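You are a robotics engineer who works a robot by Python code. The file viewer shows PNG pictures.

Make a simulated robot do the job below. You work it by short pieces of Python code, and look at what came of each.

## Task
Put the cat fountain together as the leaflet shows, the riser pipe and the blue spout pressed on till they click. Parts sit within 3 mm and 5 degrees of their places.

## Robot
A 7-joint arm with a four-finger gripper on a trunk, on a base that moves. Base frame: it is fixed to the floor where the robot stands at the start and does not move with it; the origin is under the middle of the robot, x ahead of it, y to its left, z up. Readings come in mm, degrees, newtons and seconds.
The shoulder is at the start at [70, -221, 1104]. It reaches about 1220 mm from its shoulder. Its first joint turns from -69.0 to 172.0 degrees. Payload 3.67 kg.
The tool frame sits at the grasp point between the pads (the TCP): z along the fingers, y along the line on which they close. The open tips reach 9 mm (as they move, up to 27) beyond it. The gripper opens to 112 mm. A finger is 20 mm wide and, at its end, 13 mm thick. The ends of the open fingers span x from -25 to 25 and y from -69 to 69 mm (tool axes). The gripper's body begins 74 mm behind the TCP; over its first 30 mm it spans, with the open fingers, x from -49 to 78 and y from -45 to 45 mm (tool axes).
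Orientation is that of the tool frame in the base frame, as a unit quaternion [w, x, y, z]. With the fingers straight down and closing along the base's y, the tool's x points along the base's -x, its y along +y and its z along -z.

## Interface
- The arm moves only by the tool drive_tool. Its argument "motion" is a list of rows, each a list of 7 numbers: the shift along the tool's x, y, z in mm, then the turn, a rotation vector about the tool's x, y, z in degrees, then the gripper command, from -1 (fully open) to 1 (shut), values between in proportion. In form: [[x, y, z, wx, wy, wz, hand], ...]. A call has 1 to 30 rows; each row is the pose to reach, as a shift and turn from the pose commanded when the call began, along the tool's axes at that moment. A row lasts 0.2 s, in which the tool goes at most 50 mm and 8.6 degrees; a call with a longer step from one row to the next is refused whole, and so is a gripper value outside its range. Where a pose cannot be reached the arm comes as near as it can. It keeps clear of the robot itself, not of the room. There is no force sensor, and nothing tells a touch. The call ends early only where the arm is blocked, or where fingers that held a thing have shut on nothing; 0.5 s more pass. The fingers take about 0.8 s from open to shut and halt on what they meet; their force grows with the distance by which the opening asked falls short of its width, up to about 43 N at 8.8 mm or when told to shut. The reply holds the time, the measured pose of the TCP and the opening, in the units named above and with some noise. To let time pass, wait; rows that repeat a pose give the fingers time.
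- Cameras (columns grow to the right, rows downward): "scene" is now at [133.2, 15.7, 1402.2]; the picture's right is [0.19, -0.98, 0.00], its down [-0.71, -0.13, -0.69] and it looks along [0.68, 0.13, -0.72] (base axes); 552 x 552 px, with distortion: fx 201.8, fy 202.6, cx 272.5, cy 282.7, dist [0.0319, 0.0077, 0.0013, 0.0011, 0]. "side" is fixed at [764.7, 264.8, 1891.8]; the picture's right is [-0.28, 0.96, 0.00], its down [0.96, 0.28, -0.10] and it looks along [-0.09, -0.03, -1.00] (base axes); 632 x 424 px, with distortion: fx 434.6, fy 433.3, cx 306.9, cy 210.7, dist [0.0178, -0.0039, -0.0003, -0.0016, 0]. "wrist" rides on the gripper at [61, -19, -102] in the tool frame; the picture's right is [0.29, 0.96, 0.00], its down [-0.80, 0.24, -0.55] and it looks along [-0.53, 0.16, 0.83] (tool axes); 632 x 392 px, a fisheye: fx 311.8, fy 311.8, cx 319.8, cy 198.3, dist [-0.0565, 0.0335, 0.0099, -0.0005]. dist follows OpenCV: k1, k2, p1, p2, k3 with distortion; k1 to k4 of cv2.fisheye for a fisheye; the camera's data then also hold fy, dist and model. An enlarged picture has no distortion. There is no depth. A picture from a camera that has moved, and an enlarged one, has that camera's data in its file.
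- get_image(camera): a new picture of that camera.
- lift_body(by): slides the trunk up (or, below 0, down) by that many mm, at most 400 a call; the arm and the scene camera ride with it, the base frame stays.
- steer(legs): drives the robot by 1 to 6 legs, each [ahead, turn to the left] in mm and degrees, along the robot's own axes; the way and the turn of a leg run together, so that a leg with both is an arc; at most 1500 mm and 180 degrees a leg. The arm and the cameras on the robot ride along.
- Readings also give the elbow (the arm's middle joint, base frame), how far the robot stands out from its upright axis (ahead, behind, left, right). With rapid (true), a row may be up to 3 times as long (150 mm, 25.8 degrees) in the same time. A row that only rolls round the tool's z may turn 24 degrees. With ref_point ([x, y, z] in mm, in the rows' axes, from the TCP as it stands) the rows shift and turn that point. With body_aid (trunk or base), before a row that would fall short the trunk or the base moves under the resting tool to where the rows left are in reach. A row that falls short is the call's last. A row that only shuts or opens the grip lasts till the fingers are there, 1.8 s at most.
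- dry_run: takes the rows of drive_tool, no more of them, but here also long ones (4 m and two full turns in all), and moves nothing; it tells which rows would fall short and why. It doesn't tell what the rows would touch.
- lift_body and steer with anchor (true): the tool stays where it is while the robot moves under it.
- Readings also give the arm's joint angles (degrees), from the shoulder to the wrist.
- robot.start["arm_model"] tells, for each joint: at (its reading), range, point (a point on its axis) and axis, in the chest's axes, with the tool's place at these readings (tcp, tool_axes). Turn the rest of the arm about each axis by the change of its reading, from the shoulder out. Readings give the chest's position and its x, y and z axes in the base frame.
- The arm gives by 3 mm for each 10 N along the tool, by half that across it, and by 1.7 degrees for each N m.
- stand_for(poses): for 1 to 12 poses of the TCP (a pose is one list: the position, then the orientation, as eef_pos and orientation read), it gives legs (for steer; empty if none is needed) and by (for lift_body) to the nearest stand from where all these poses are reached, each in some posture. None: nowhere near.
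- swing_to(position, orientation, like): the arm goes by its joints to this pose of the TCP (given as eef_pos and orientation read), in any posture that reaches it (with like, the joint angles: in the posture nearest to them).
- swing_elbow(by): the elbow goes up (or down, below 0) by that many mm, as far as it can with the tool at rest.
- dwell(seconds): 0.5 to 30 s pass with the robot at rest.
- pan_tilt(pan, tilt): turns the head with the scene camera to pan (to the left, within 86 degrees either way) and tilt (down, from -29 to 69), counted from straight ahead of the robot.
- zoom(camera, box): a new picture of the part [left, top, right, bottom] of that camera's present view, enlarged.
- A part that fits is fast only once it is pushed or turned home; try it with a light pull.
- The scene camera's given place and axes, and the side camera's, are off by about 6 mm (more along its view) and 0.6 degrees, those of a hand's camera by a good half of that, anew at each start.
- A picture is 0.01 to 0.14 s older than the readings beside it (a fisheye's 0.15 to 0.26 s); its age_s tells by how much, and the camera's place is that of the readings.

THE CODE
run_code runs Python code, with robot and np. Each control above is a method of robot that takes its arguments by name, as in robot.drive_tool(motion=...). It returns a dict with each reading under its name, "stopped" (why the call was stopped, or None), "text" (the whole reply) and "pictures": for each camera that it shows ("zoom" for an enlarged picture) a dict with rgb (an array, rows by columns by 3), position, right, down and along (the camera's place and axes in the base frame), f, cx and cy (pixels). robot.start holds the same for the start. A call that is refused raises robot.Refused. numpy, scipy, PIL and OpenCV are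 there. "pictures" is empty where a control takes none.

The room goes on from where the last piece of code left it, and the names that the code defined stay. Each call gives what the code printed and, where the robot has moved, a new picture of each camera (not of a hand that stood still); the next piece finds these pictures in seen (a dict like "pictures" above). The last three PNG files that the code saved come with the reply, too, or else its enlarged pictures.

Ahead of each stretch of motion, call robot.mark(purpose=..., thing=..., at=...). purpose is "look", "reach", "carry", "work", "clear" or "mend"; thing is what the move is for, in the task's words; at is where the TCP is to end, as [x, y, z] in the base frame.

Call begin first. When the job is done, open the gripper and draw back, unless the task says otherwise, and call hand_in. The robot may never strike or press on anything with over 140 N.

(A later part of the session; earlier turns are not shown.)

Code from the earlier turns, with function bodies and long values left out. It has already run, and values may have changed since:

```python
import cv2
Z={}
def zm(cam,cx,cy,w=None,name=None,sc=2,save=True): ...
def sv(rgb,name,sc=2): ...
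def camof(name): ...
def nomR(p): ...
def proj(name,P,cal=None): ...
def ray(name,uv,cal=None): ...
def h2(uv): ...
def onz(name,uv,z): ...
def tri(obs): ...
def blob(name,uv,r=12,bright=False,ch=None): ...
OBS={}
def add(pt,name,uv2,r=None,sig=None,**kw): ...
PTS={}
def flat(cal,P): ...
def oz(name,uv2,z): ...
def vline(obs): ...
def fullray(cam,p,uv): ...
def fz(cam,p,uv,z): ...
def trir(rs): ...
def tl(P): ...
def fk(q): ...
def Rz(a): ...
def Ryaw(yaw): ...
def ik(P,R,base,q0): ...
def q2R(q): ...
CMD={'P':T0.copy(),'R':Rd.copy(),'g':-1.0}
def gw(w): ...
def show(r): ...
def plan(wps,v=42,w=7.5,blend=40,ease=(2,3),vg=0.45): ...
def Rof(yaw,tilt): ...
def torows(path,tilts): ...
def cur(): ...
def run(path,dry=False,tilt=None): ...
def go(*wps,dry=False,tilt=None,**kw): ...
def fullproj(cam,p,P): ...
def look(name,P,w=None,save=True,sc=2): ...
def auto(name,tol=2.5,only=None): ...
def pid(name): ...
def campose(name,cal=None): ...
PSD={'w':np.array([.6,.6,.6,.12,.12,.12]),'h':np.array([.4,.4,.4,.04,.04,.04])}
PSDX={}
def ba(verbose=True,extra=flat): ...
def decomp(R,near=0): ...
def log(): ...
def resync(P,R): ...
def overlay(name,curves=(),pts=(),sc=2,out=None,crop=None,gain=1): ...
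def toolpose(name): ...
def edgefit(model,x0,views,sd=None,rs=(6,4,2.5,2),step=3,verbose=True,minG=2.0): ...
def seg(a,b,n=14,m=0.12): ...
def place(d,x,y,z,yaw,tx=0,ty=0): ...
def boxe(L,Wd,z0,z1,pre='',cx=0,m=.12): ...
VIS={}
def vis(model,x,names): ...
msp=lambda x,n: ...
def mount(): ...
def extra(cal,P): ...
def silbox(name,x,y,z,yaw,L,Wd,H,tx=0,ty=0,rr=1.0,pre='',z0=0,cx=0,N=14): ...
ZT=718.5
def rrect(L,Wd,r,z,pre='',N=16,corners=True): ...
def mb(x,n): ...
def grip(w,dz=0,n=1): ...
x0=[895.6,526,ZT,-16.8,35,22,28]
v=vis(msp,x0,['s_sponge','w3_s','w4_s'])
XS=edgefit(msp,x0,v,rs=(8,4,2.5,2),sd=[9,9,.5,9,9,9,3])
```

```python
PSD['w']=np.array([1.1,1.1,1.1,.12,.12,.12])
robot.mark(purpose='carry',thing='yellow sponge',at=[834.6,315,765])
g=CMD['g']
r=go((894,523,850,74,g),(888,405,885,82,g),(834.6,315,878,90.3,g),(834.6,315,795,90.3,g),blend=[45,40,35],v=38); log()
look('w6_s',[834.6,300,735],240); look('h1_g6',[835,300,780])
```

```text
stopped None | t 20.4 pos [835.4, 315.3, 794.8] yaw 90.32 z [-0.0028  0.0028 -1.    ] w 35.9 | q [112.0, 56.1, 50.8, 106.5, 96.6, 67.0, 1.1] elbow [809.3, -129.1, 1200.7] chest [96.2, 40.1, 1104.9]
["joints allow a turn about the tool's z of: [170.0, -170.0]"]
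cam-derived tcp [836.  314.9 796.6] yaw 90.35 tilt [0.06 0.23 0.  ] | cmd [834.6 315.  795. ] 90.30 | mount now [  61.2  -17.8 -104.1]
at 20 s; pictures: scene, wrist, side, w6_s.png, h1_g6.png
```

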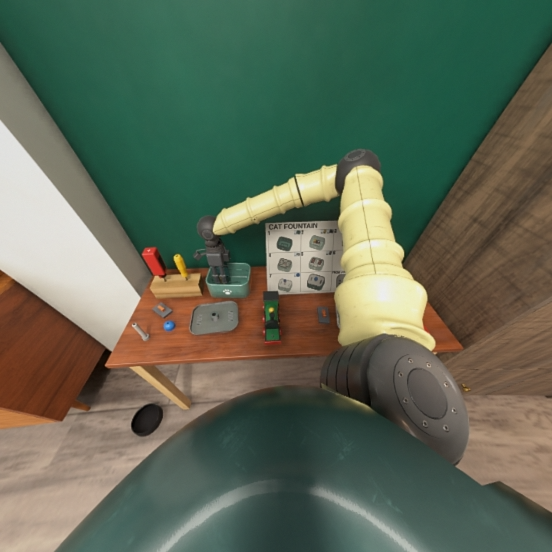

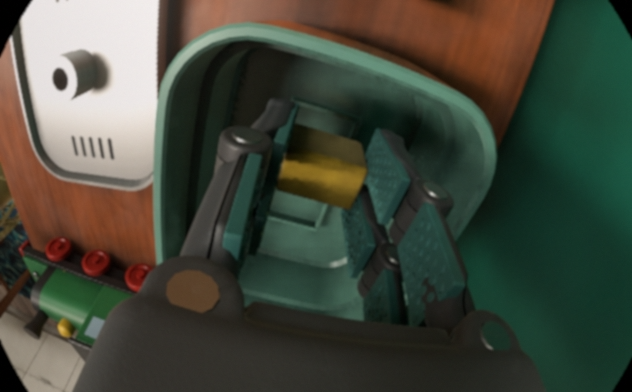

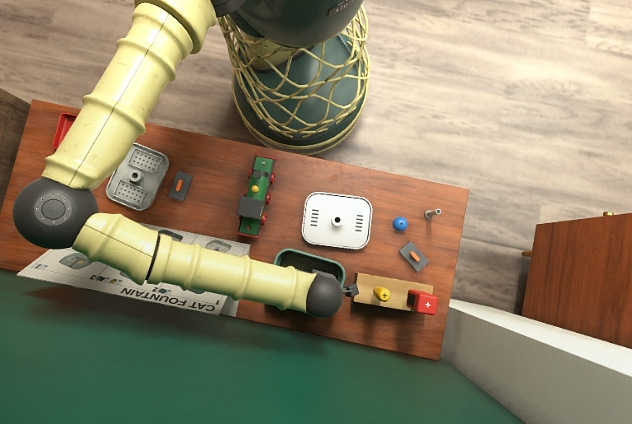

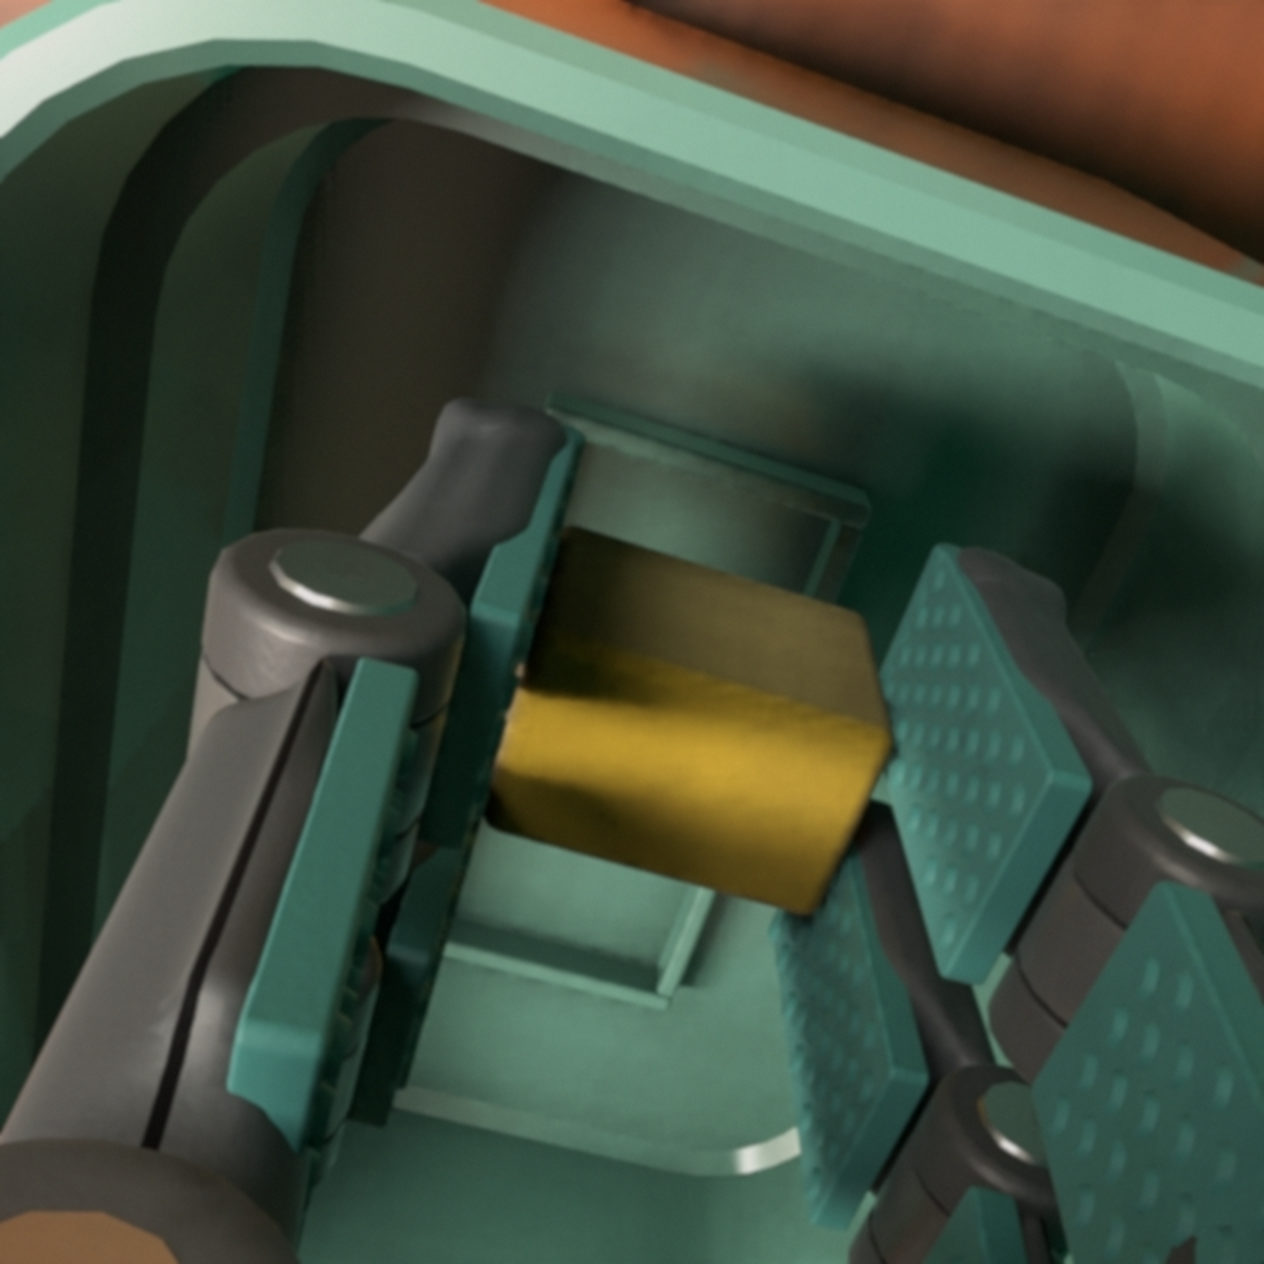

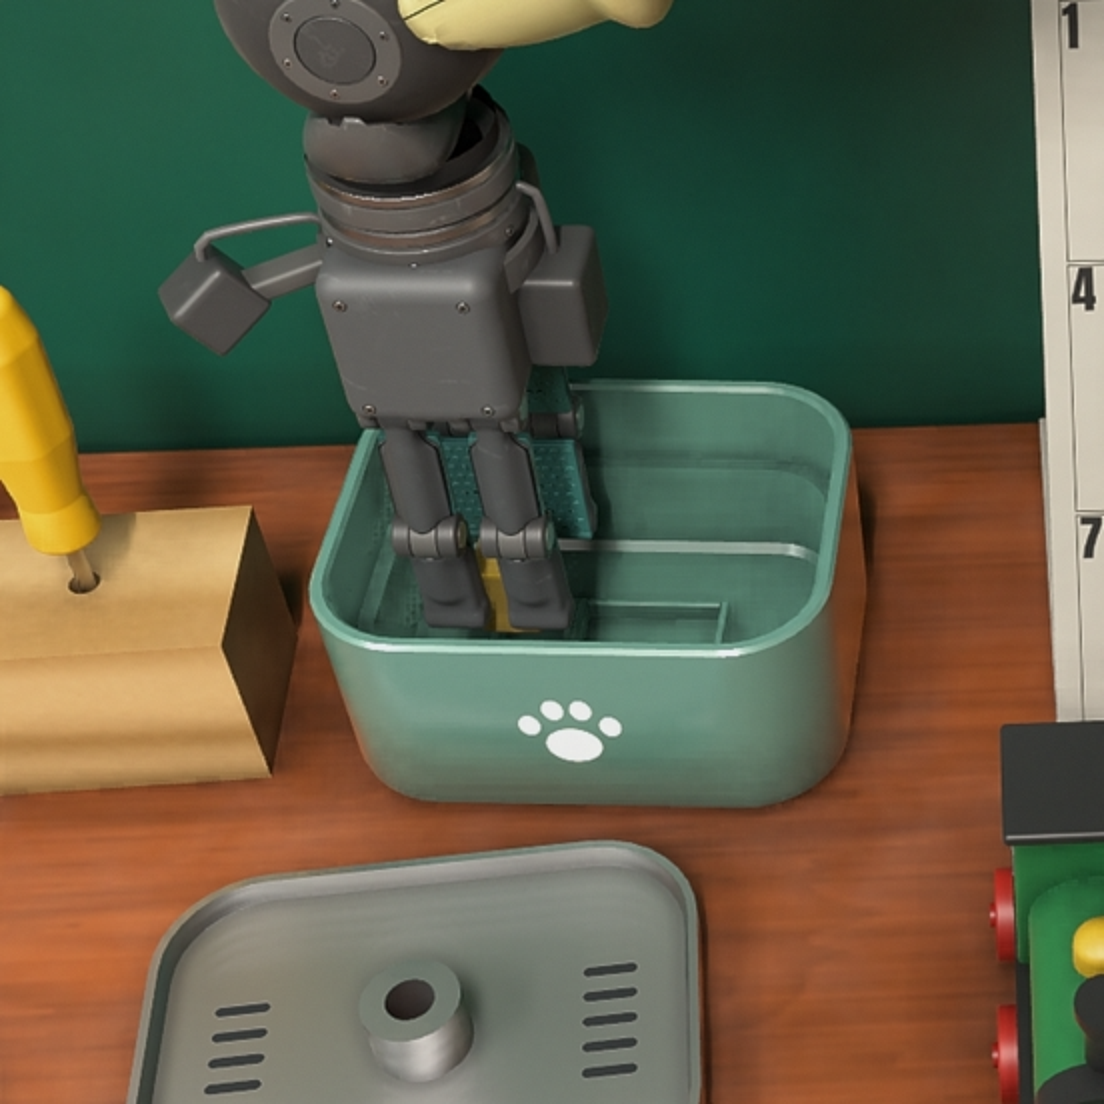

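```python
look('w6_l',[665,285,735],130); auto('w6_l',4)
uv=proj('w6_l',PTS['lidhole']); add('lidhole','w6_l',uv*2+.5,50,ch=1,sig=.8)
OBS['paw']['h1_g6']=(blob('h1_g6',h2((574,744)),20,bright=True,ch=0),.3); auto('h1_g6'); auto('h1_g4')
add('frA','s_basin',(472.5,433),sig=1);add('frA','w2_b',(599,724),sig=1);add('frA','w6_s',(666,1008),sig=1.5);add('frA','h1_g6',(727,602),sig=1);add('frA','w3_f',(472,1156),sig=1)
add('frB','s_basin',(775,519),sig=1);add('frB','w2_b',(864,503),sig=1);add('frB','w6_s',(871,508),sig=1.5)
ba(False,extra)
for k in ['spout','riser','rcross','blkAb','blkBb','lidhole','frA','frB','paw','t0']: print(k,PTS[k].round(1))
look('w6_t',[834.6,322,740],110)
zm('side',306,283,None,'s_b6',save=False)
sv(Z['s_basin']['rgb'][125:275,220:425],'a',6)
```

```text
w6_l {}
fail lidhole w6_l
h1_g6 {'lidR0': 0.06, 'lidR1': 0.1, 'lidL2': 0.18, 'lidR2': 0.07, 'lidL3': 0.12, 'lidR3': 0.05, 'lidL4': 0.06, 'lidR4': 0.12}
h1_g4 {'ycross': 0.13, 'rcross': 0.17}
cost 22.6
side [-0.56 -0.48  6.61 -0.09  0.04  0.05] sd [1.29 1.7  2.25 0.09 0.06 0.12]
scene [-2.45  1.13  2.81 -0.24  0.18  0.02] sd [1.46 1.52 1.78 0.08 0.1  0.09]
wrist [-0.98 -1.75 -1.96  0.16  0.05 -0.73] sd [0.45 0.45 1.37 0.08 0.1  0.12]
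h [-0.02  0.04  0.05  0.   -0.   -0.  ]
h1 [ 0.02 -0.02 -0.06 -0.01  0.    0.  ]
w0 [-0.38 -0.35  0.09 -0.05  0.06  0.04]
w1 [ 0.03  0.86 -0.37  0.08 -0.01  0.1 ]
w2 [-0.7   0.39 -1.13 -0.04  0.04 -0.07]
w3 [0.49 0.13 0.54 0.05 0.01 0.05]
w6 [ 0.66 -1.17  1.14 -0.07 -0.03 -0.  ]
spout [621.4 482.2 744.3]
riser [574.7 549.6 810.4]
rcross [798.3 542.5 944.3]
blkAb [756.3 590.7 717.4]
blkBb [777.7 402.  718.2]
lidhole [659.3 317.4 751. ]
frA [855.6 244.  732.8]
frB [855.4 329.5 734.4]
paw [763.8 282.4 755.6]
t0 [ 632.6 -250.4  722.5]
at 20 s; pictures: w6_l.png, w6_t.png, a.png
```

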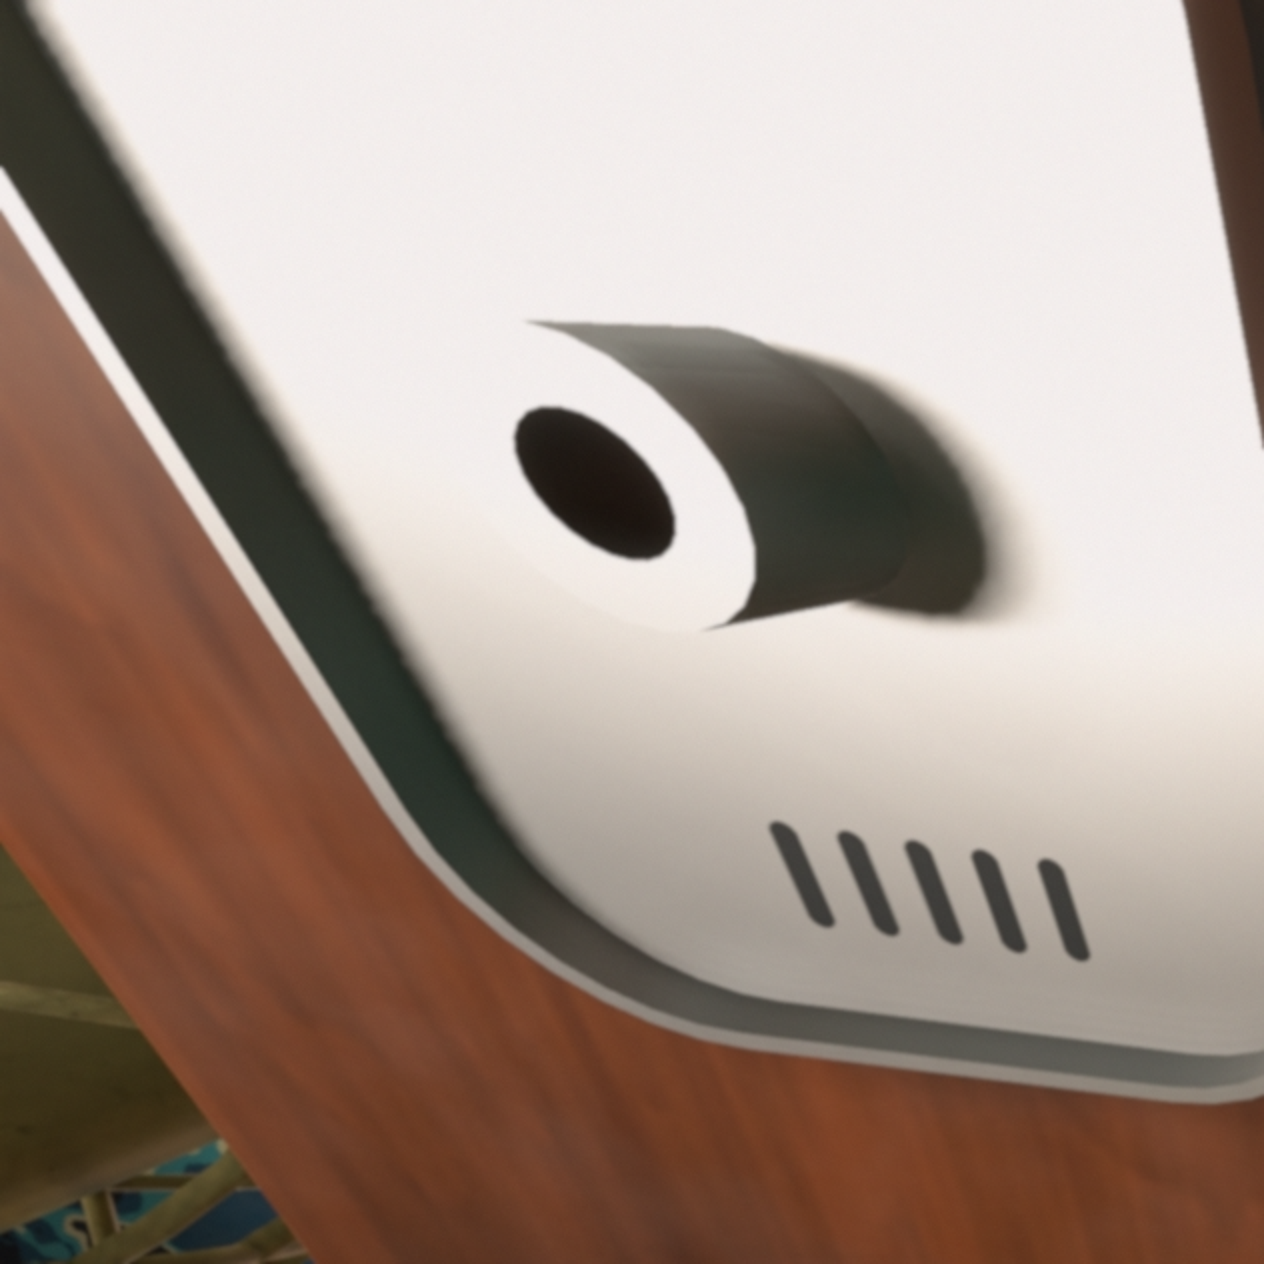

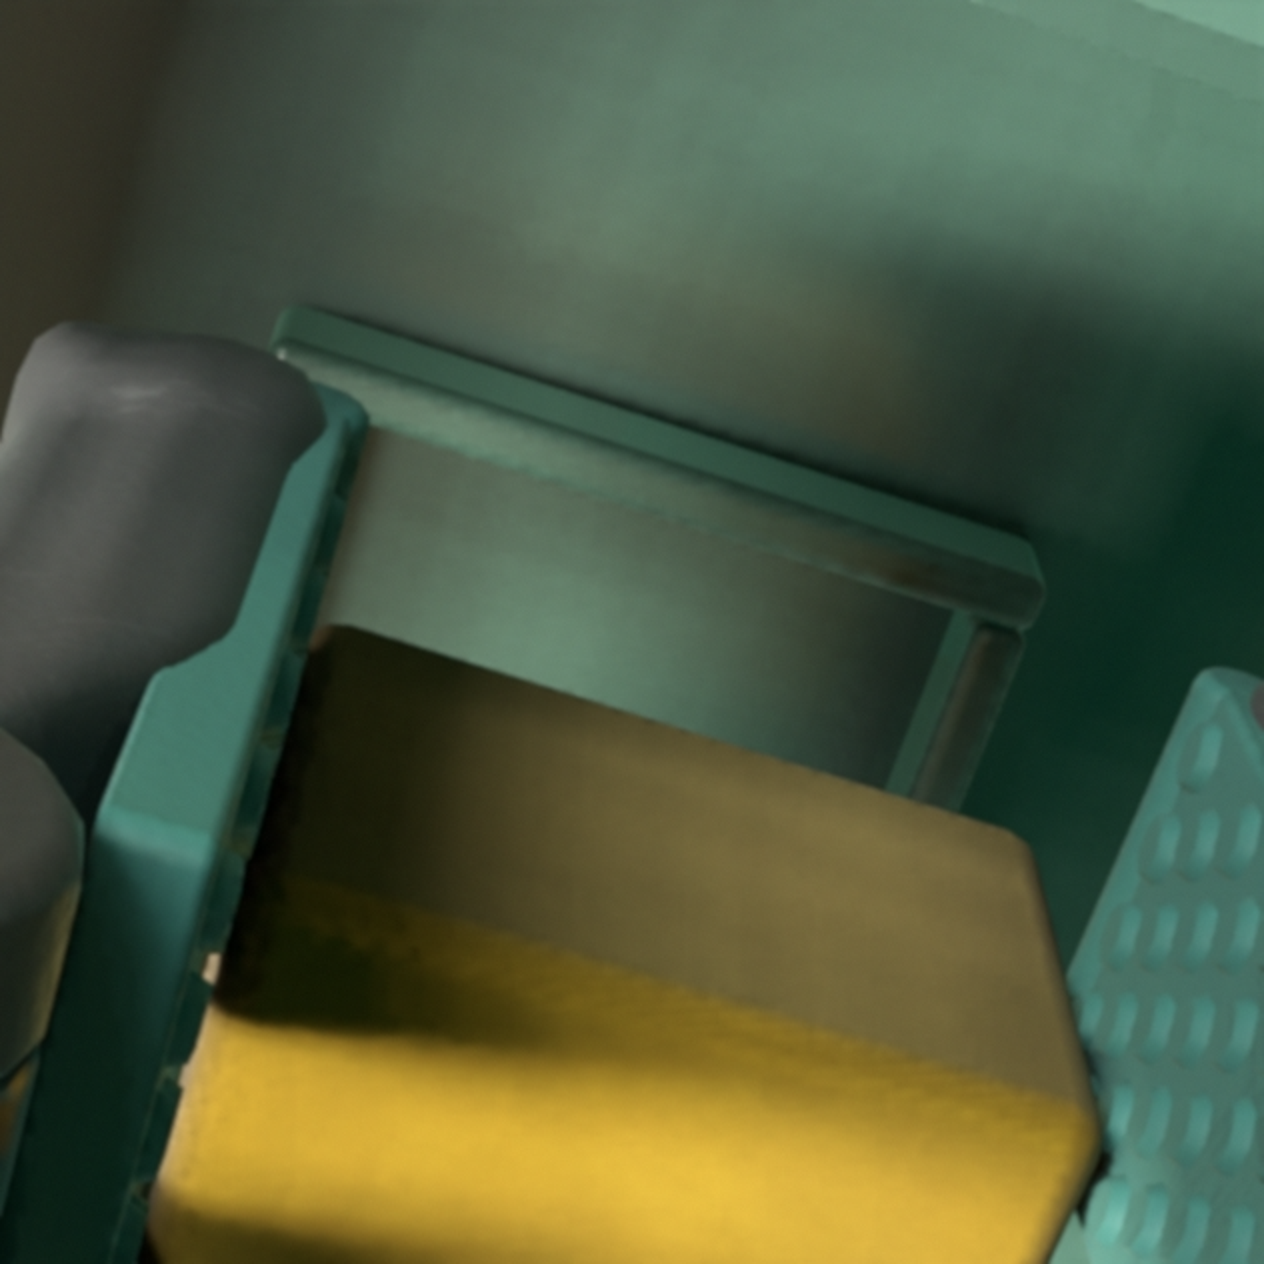

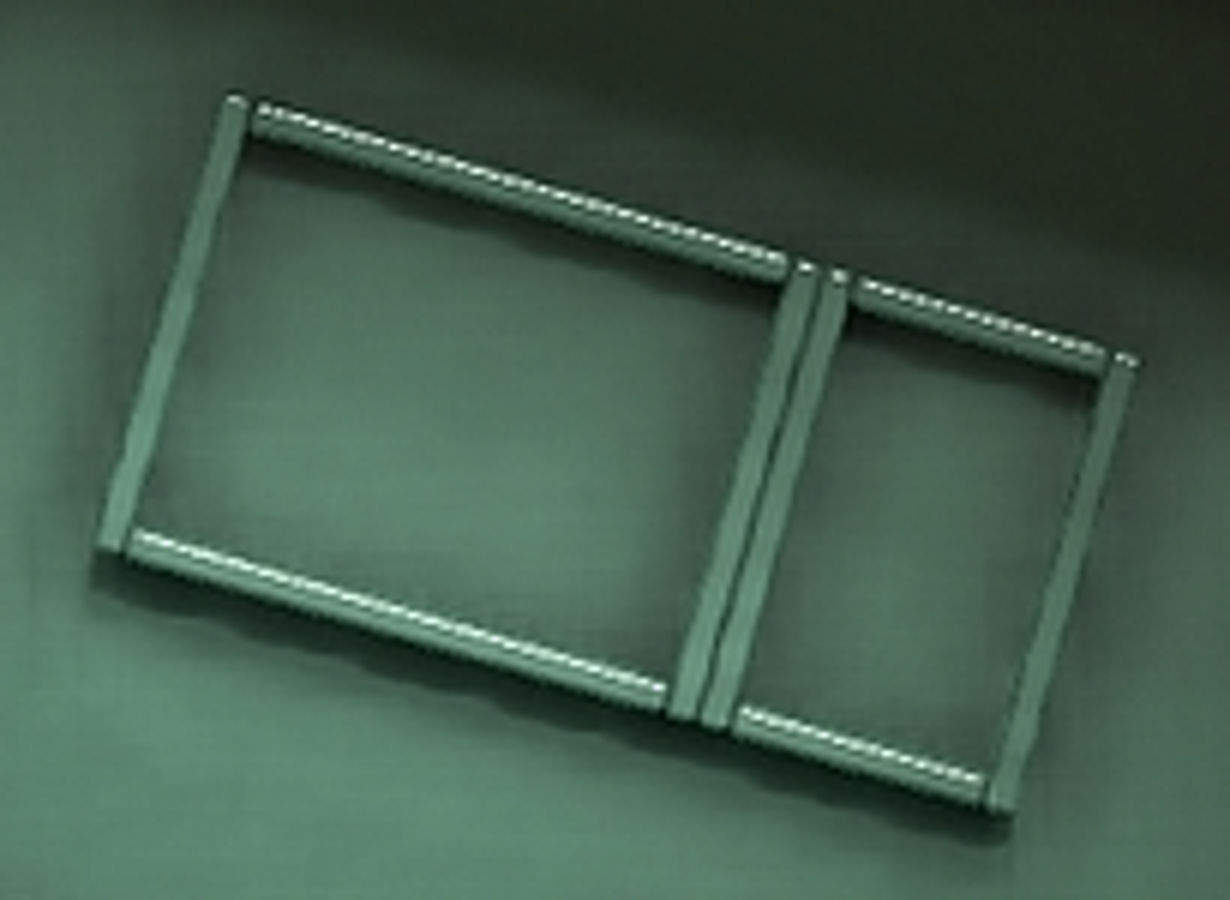

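```python
add('lidhole','w6_l',(595,483),50,ch=1,sig=1.0)
for i,u in enumerate([(802,874),(868,883),(934,892),(999,901),(1064,909)]): add(f'lidR{i}','w6_l',u,36,sig=.6)
ba(False,extra)
def h6(u): return (np.array(u)+.5)/6-.5+[220,125]
for a,b in [((234,115),(113,540)),((802,280),(684,706)),((836,288),(716,714)),((1122,372),(1003,800)),((265,120),(780,265)),((140,545),(660,695))]:
    print(onz('s_basin',h6(a),733.5).round(2),onz('s_basin',h6(b),733.5).round(2))
def mfr(x,n):
    X,Y,zf,yaw,Hh,t,Wd,a,b,c=x[:10]; d={}
    R=Rz(yaw)
    def bar(pre,cx,cy,L,W_): 
        o=R@[cx,cy,0]; d.update(silbox(n,X+o[0],Y+o[1],zf,yaw,L,W_,Hh,rr=0.8,pre=pre))
    bar('A',a,0,t,Wd+t);bar('B',b-t/2,0,t,Wd+t);bar('C',b+t/2,0,t,Wd+t);bar('D',c,0,t,Wd+t)
    bar('E',(a+b)/2,Wd/2,b-a-2*t,t);bar('F',(a+b)/2,-Wd/2,b-a-2*t,t);bar('G',(c+b)/2,Wd/2,c-b-2*t,t);bar('H',(c+b)/2,-Wd/2,c-b-2*t,t)
    return {k:v for k,v in d.items() if k[-1]=='z' and k[2]==('x' if k[0] in 'ABCD' else 'y')}
XF=np.array([834.4,282.7,725.5,90.2,8,3,40.5,-37.6,18,45.7])
P,R=toolpose('w6_s'); print(P)
x0=[P[0],P[1],P[2]-43,0.3,36,23,29]
v=vis(msp,x0,['w6_s','w6_t']); v={n:[k for k in v[n] if not k.startswith('-x')] for n in v}
X6=edgefit(msp,x0,v,rs=(14,8,4,2.5,2),sd=[9,9,.2,9,0,2,2])
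for n in ['w6_s','w6_t','s_basin']:
    m=mfr(XF,n); overlay(n,[{k:m[k] for k in m if VIS[(n,k)]},msp(X6,n) if n[0]=='w' else {}],gain=1.5)
```

```text
cost 27.2
side [-0.89 -0.63  5.21 -0.09  0.02  0.07] sd [1.29 1.7  2.2  0.09 0.06 0.12]
scene [-1.92  1.56  1.68 -0.23  0.2   0.03] sd [1.44 1.52 1.74 0.08 0.1  0.09]
wrist [-0.9  -1.74 -2.41  0.16  0.02 -0.72] sd [0.44 0.45 1.37 0.07 0.09 0.11]
h [-0.08  0.03  0.05  0.01  0.    0.  ]
h1 [ 0.07 -0.03 -0.07 -0.01 -0.   -0.  ]
w0 [-0.6  -0.46 -0.18 -0.04  0.08  0.05]
w1 [-0.13  0.83 -0.64  0.09  0.01  0.1 ]
w2 [-0.48  0.18 -1.47 -0.05  0.02 -0.07]
w3 [ 0.98 -0.1   0.11  0.03 -0.03  0.06]
w6 [ 0.41 -0.39  3.74 -0.07  0.05 -0.01]
[815.31 244.01 733.5 ] [855.07 244.23 733.5 ]
[815.19 297.79 733.5 ] [854.91 298.12 733.5 ]
[815.02 300.96 733.5 ] [854.79 301.11 733.5 ]
[815.04 328.   733.5 ] [854.93 328.2  733.5 ]
[814.96 246.85 733.5 ] [814.45 295.49 733.5 ]
[854.82 246.71 733.5 ] [854.57 295.76 733.5 ]
[836.28403447 314.36361969 800.35514942]
fit [836.3  313.7  757.36   0.01  36.    22.39  30.85]
   w6_s {'-y+z': (14, 0.1), '+y-z': (14, -0.0), '+x+z': (11, 0.2), '+x+y': (13, 0.5)}
   w6_t {'+y-z': (14, -0.0), '+x+z': (3, -0.2), '+x+y': (12, -0.1)}
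at 20 s; pictures: o_w6_s.png, o_w6_t.png, o_s_basin.png
```

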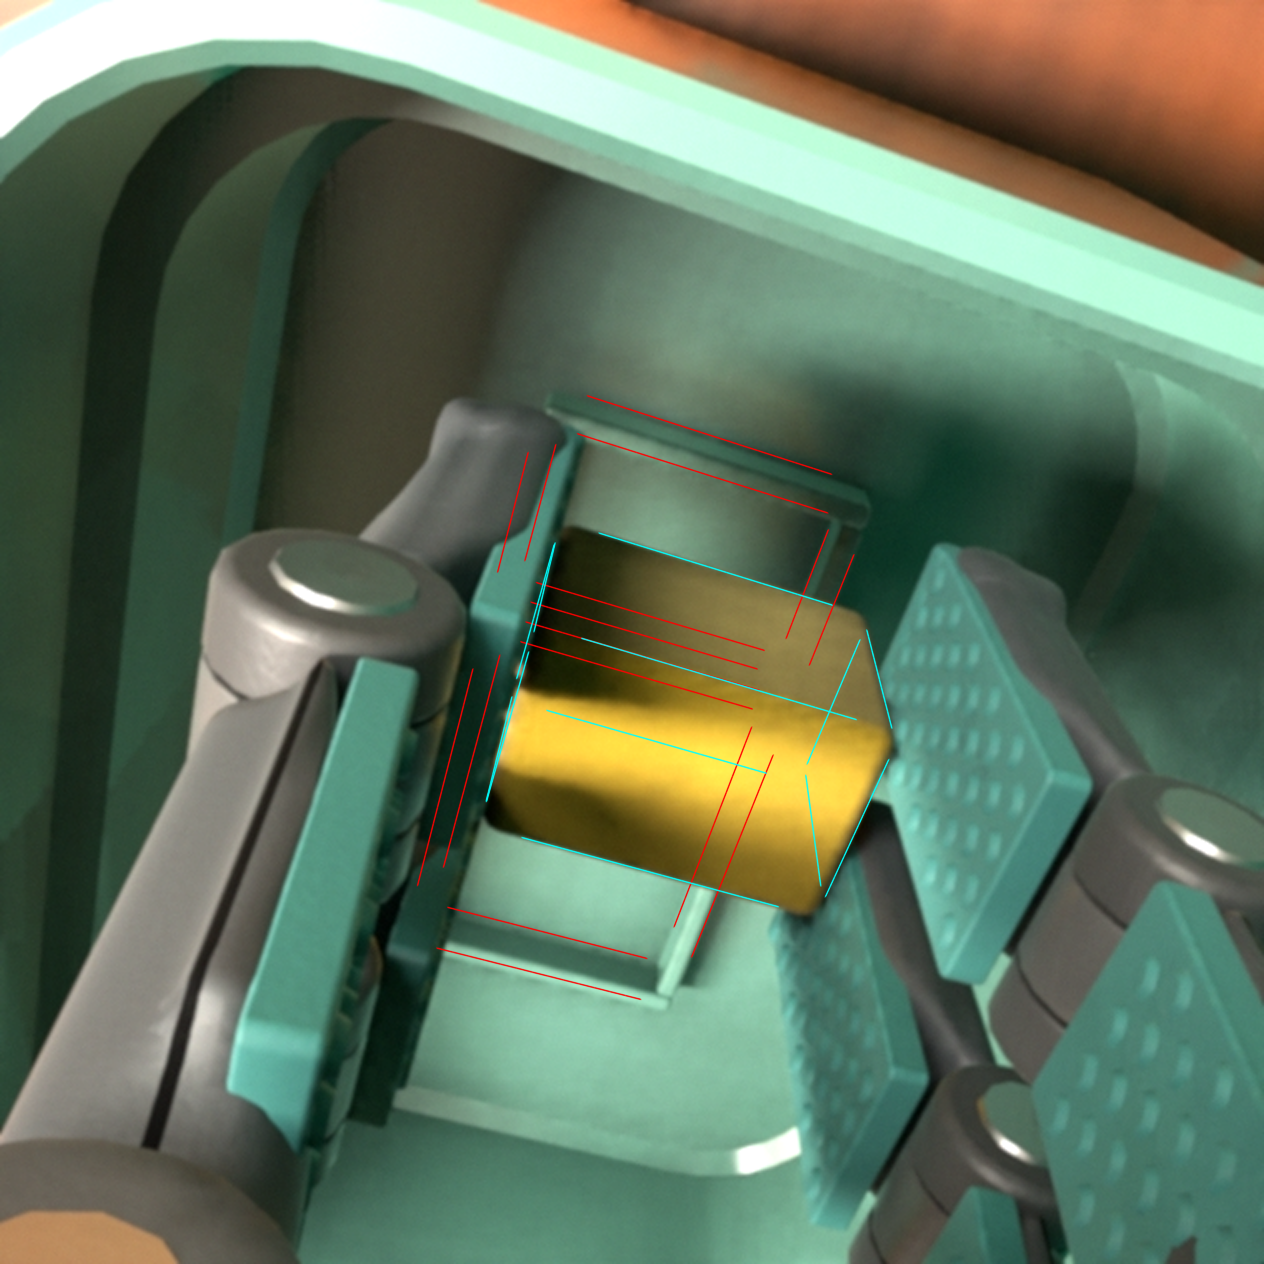

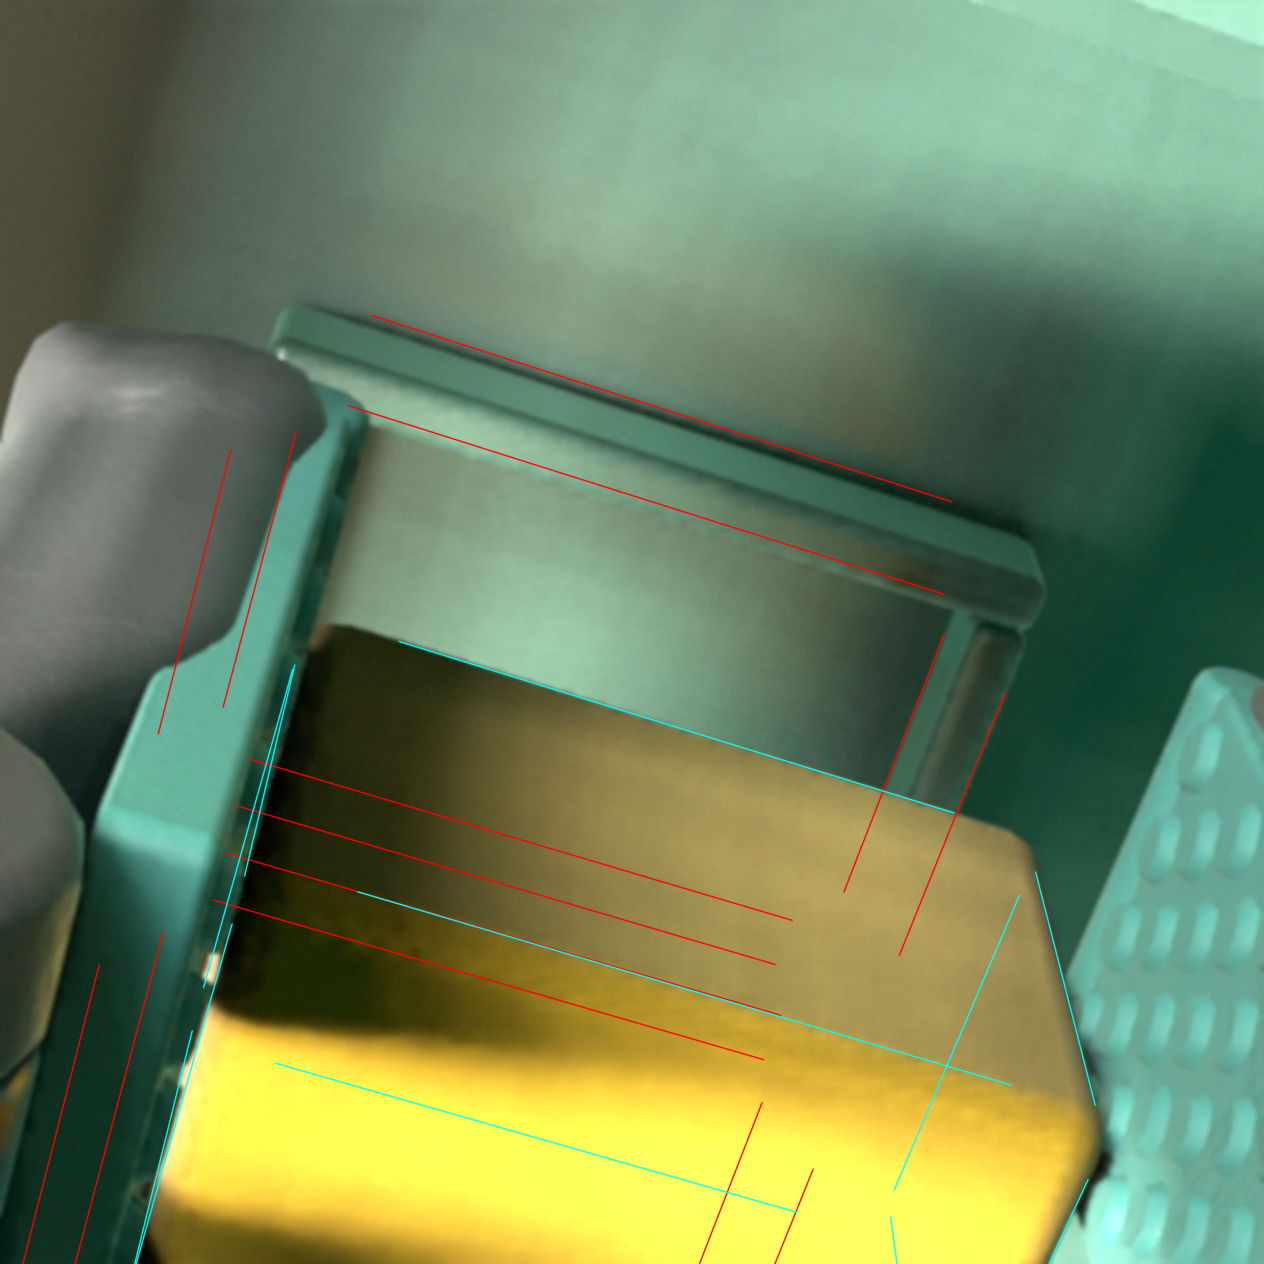

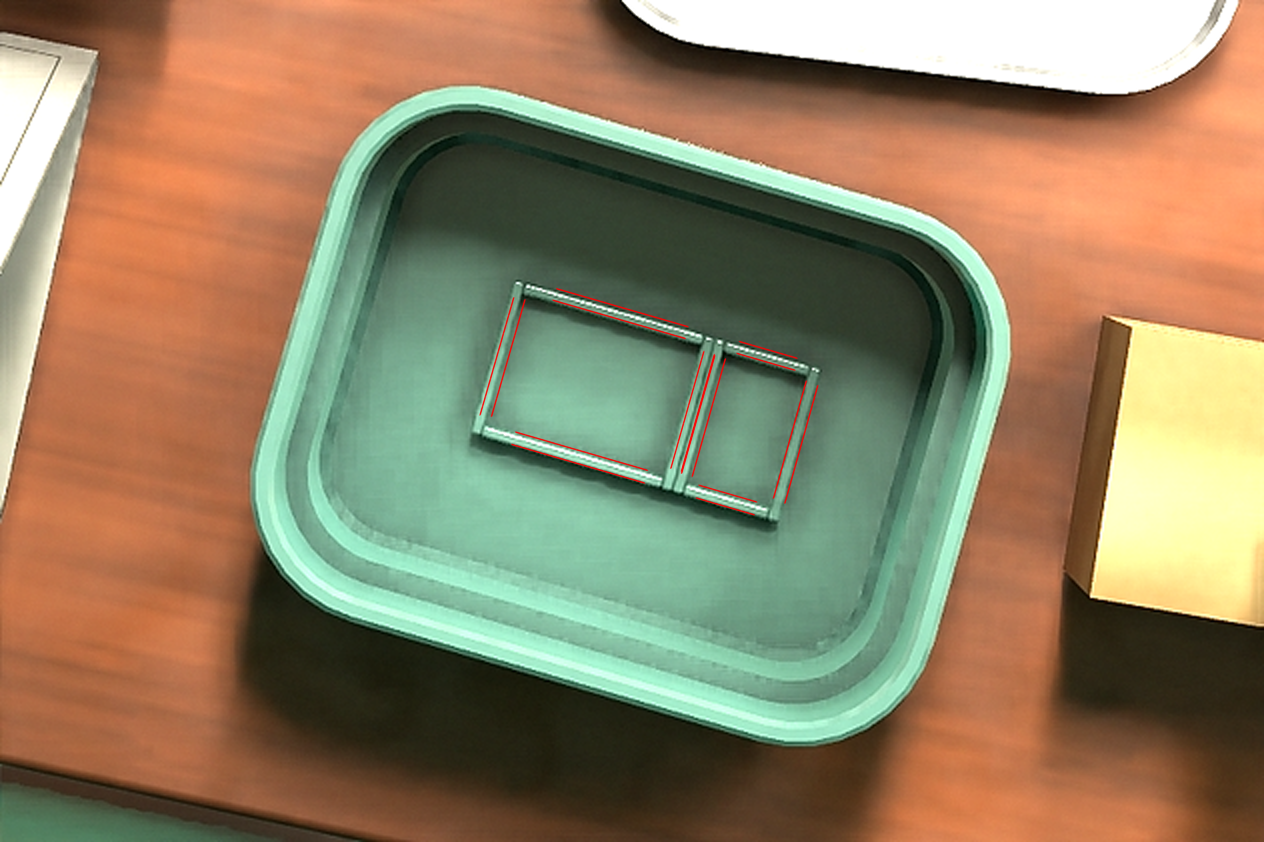

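```python
PSDX['w2']=np.array([4,1.5,1.1,.12,.12,.7]);PSDX['w3']=PSDX['w6']=np.array([1.2,1.2,5,.15,.15,.15])
def settle():
    r=robot.dwell(seconds=0.5); show(r); return log()
settle()
def match(name,ref,keys,half=40,search=45):
    """carry clicked/blob points from a very similar view by template matching"""
    for k in keys:
        u0,sg=OBS[k][ref]; P=PTS[k]
        q=P+np.array([[10,10,0],[-10,10,0],[-10,-10,0],[10,-10,0]]); Hm=cv2.getPerspectiveTransform(proj(ref,q).astype(np.float32),proj(name,q).astype(np.float32))
        im=Z[name]['rgb']; wp=cv2.warpPerspective(Z[ref]['rgb'],Hm,im.shape[1::-1]); u1=cv2.perspectiveTransform(np.array([[u0]],float),Hm)[0,0]
        pad=half+search; A=cv2.copyMakeBorder(wp,pad,pad,pad,pad,cv2.BORDER_REPLICATE);B=cv2.copyMakeBorder(im,pad,pad,pad,pad,cv2.BORDER_REPLICATE)
        a,b=np.round(u1).astype(int)+pad
        r=cv2.matchTemplate(B[b-pad:b+pad+1,a-pad:a+pad+1],A[b-half:b+half+1,a-half:a+half+1],cv2.TM_CCOEFF_NORMED); j,i=np.unravel_index(r[1:-1,1:-1].argmax(),r[1:-1,1:-1].shape); j+=1;i+=1
        dx=.5*(r[j,i-1]-r[j,i+1])/(r[j,i-1]-2*r[j,i]+r[j,i+1]); dy=.5*(r[j-1,i]-r[j+1,i])/(r[j-1,i]-2*r[j,i]+r[j+1,i])
        d=np.array([i+dx-search,j+dy-search]); print(k,d.round(1),round(float(r[j,i]),2))
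        if r[j,i]>.8: OBS[k][name]=(u1+d,sg)
look('w7_l',[665,285,735],130,False); look('w7_s',[834.6,300,735],240,False)
match('w7_l','w6_l',['lidhole']+[f'lidR{i}' for i in range(5)],50,14); match('w7_s','w6_s',['frA','frB'],14,14)
ba(False,extra)
P,R=toolpose('w7_s'); print(P)
for a,b in [((234,115),(113,540)),((802,280),(684,706)),((836,288),(716,714)),((1122,372),(1003,800)),((265,120),(780,265)),((140,545),(660,695))]:
    print(onz('s_basin',h6(a),733.5).round(2),onz('s_basin',h6(b),733.5).round(2))
for k in ['spout','riser','rcross','blkAb','blkBb','lidhole','frA','frB','paw','t0']: print(k,PTS[k].round(1))
x0=[P[0],P[1]-.6,P[2]-43,0.1,36,22.4,30.8]
v=vis(msp,x0,['w7_s']); v={n:[k for k in v[n] if not k.startswith('-x')] for n in v}
X6=edgefit(msp,x0,v,rs=(8,4,2.5,2),sd=[9,9,.2,9,0,2,2])
```

```text
stopped None | t 20.9 pos [835.5, 314.6, 796.0] yaw 90.32 z [-0.0028  0.0028 -1.    ] w 35.9 | q [112.1, 56.1, 50.8, 106.5, 96.6, 67.0, 1.1] elbow [809.3, -129.1, 1200.7] chest [95.9, 40.0, 1104.8]
cam-derived tcp [835.9 315.3 797.1] yaw 90.35 tilt [0.16 0.23 0.  ] | cmd [834.6 315.  795. ] 90.30 | mount now [  62.2  -18.  -103.5]
lidhole [-11.8  -4.4] 0.99
lidR0 [-7.  -0.9] 1.0
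lidR1 [-6.8 -1.1] 0.99
lidR2 [-5.9 -0.4] 0.99
lidR3 [-5.9 -0.9] 0.99
lidR4 [-5.7 -1.1] 0.99
frA [0.9 1.3] 0.99
frB [ 2.7 -0.9] 0.81
cost 22.2
side [-0.41 -1.36  6.29 -0.13  0.02  0.06] sd [1.29 1.78 2.11 0.09 0.06 0.11]
scene [-2.53  1.13  2.56 -0.2   0.19  0.02] sd [1.41 1.51 1.67 0.08 0.1  0.09]
wrist [-1.02 -1.82 -1.89  0.13  0.06 -0.72] sd [0.44 0.45 1.36 0.07 0.1  0.11]
h [-0.    0.05  0.02  0.    0.   -0.  ]
h1 [-0.01 -0.02 -0.04 -0.    0.    0.  ]
w0 [-0.27 -0.44  0.55 -0.07  0.05  0.04]
w1 [ 0.07  0.75  0.02  0.06 -0.02  0.09]
w2 [-0.93  0.25 -0.46 -0.04 -0.01 -0.09]
w3 [ 0.46 -0.12  1.52  0.05 -0.03  0.04]
w6 [ 0.13  0.02  5.72 -0.01  0.02 -0.03]
w7 [-0.05 -0.47 -0.19 -0.01  0.   -0.02]
[835.78239856 314.84519448 796.87781216]
[815.09 244.44 733.5 ] [854.82 244.67 733.5 ]
[814.96 298.18 733.5 ] [854.65 298.52 733.5 ]
[814.79 301.34 733.5 ] [854.53 301.5  733.5 ]
[814.81 328.37 733.5 ] [854.67 328.57 733.5 ]
[814.74 247.28 733.5 ] [814.22 295.88 733.5 ]
[854.56 247.15 733.5 ] [854.31 296.16 733.5 ]
spout [621.6 481.9 745.1]
riser [574.9 549.3 811.1]
rcross [798.2 542.2 945. ]
blkAb [756.5 590.4 718.2]
blkBb [777.8 401.8 719.1]
lidhole [659.4 317.1 751.9]
frA [855.5 243.6 734.2]
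frB [855.6 329.6 735.3]
paw [763.9 282.2 756.5]
t0 [ 632.7 -250.4  723.3]
fit [835.84 313.99 753.88   0.12  36.    22.74  30.19]
   w7_s {'-y+z': (14, 0.0), '+y-z': (14, -0.1), '+x+z': (10, -0.1), '+x+y': (14, 0.1)}
at 21 s; pictures: scene, wrist, side, 097_zoom.png, 099_zoom.png
```

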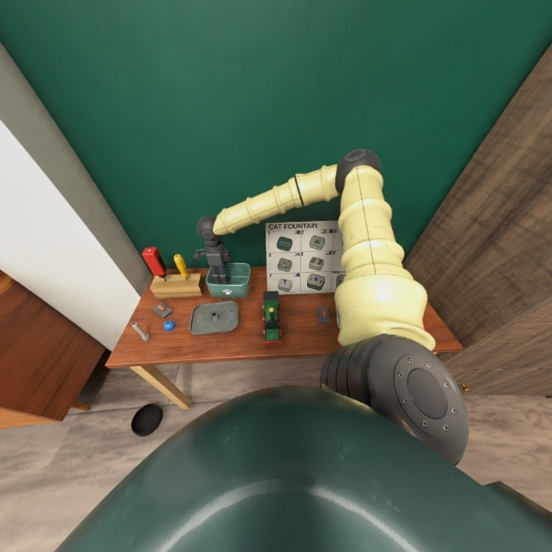

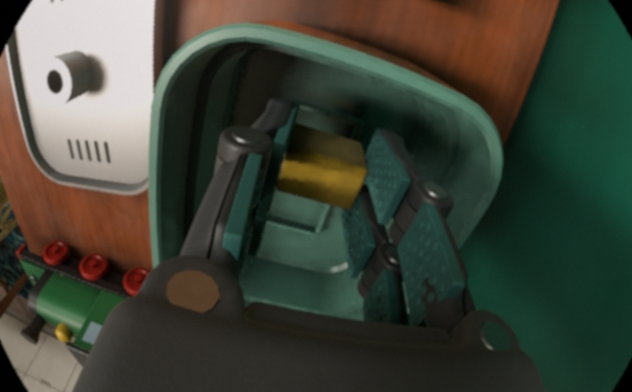

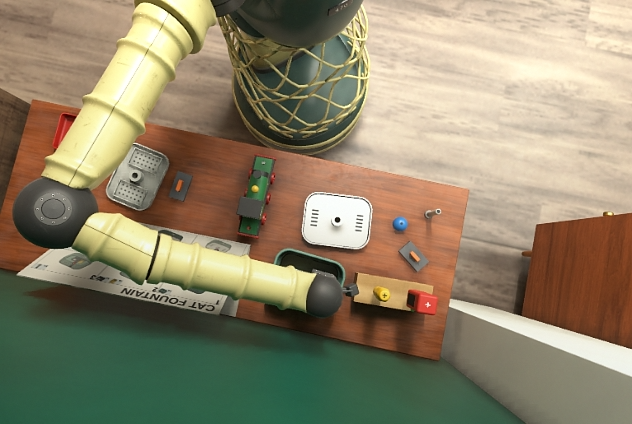

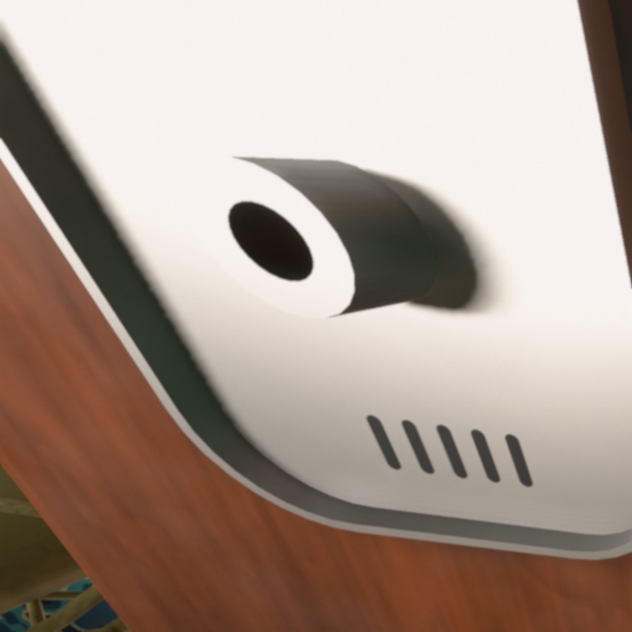

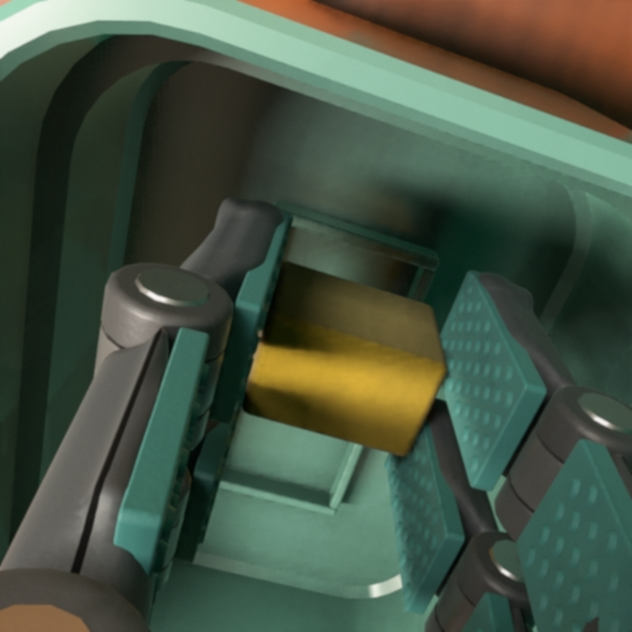

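```python
def rel(dx=0,dy=0,dz=0,dyaw=0,w=None):
    c=np.array(cur())+[dx,dy,dz,dyaw,0]
    if w is not None: c[4]=gw(w)
    return c
robot.mark(purpose='carry',thing='yellow sponge',at=[834.6,315,769])
r=run([rel(-.7,.3,-5),rel(-1.25,.55,-11),rel(-1.25,.55,-16),rel(-1.25,.55,-20),rel(-1.25,.55,-24),rel(-1.25,.55,-26.5),rel(-1.25,.55,-27.5)]); log()
look('w8_s',[834.6,315,740],150)
XF=np.array([834.55,282.7,726.5,90.25,8,3,40,-38.15,17.2,45.8])
m=mfr(XF,'w8_s'); overlay('w8_s',[{k:m[k] for k in m if VIS[('w8_s',k)]}],gain=1.5,out='w8_s')
```

```text
stopped None | t 22.4 pos [834.1, 315.2, 774.1] yaw 90.40 z [-0.0028 -0.     -1.    ] w 35.9 | q [110.4, 55.4, 50.2, 106.0, 95.6, 65.1, 1.5] elbow [811.6, -123.8, 1192.8] chest [94.0, 39.5, 1104.6]
["joints allow a turn about the tool's z of: [170.0, -170.0]"]
cam-derived tcp [833.  316.3 774.3] yaw 90.48 tilt [0.1  0.14 0.  ] | cmd [833.4 315.6 767.5] 90.30 | mount now [  62.3  -19.8 -102.7]
at 22 s; pictures: scene, wrist, side, w8_s.png
```

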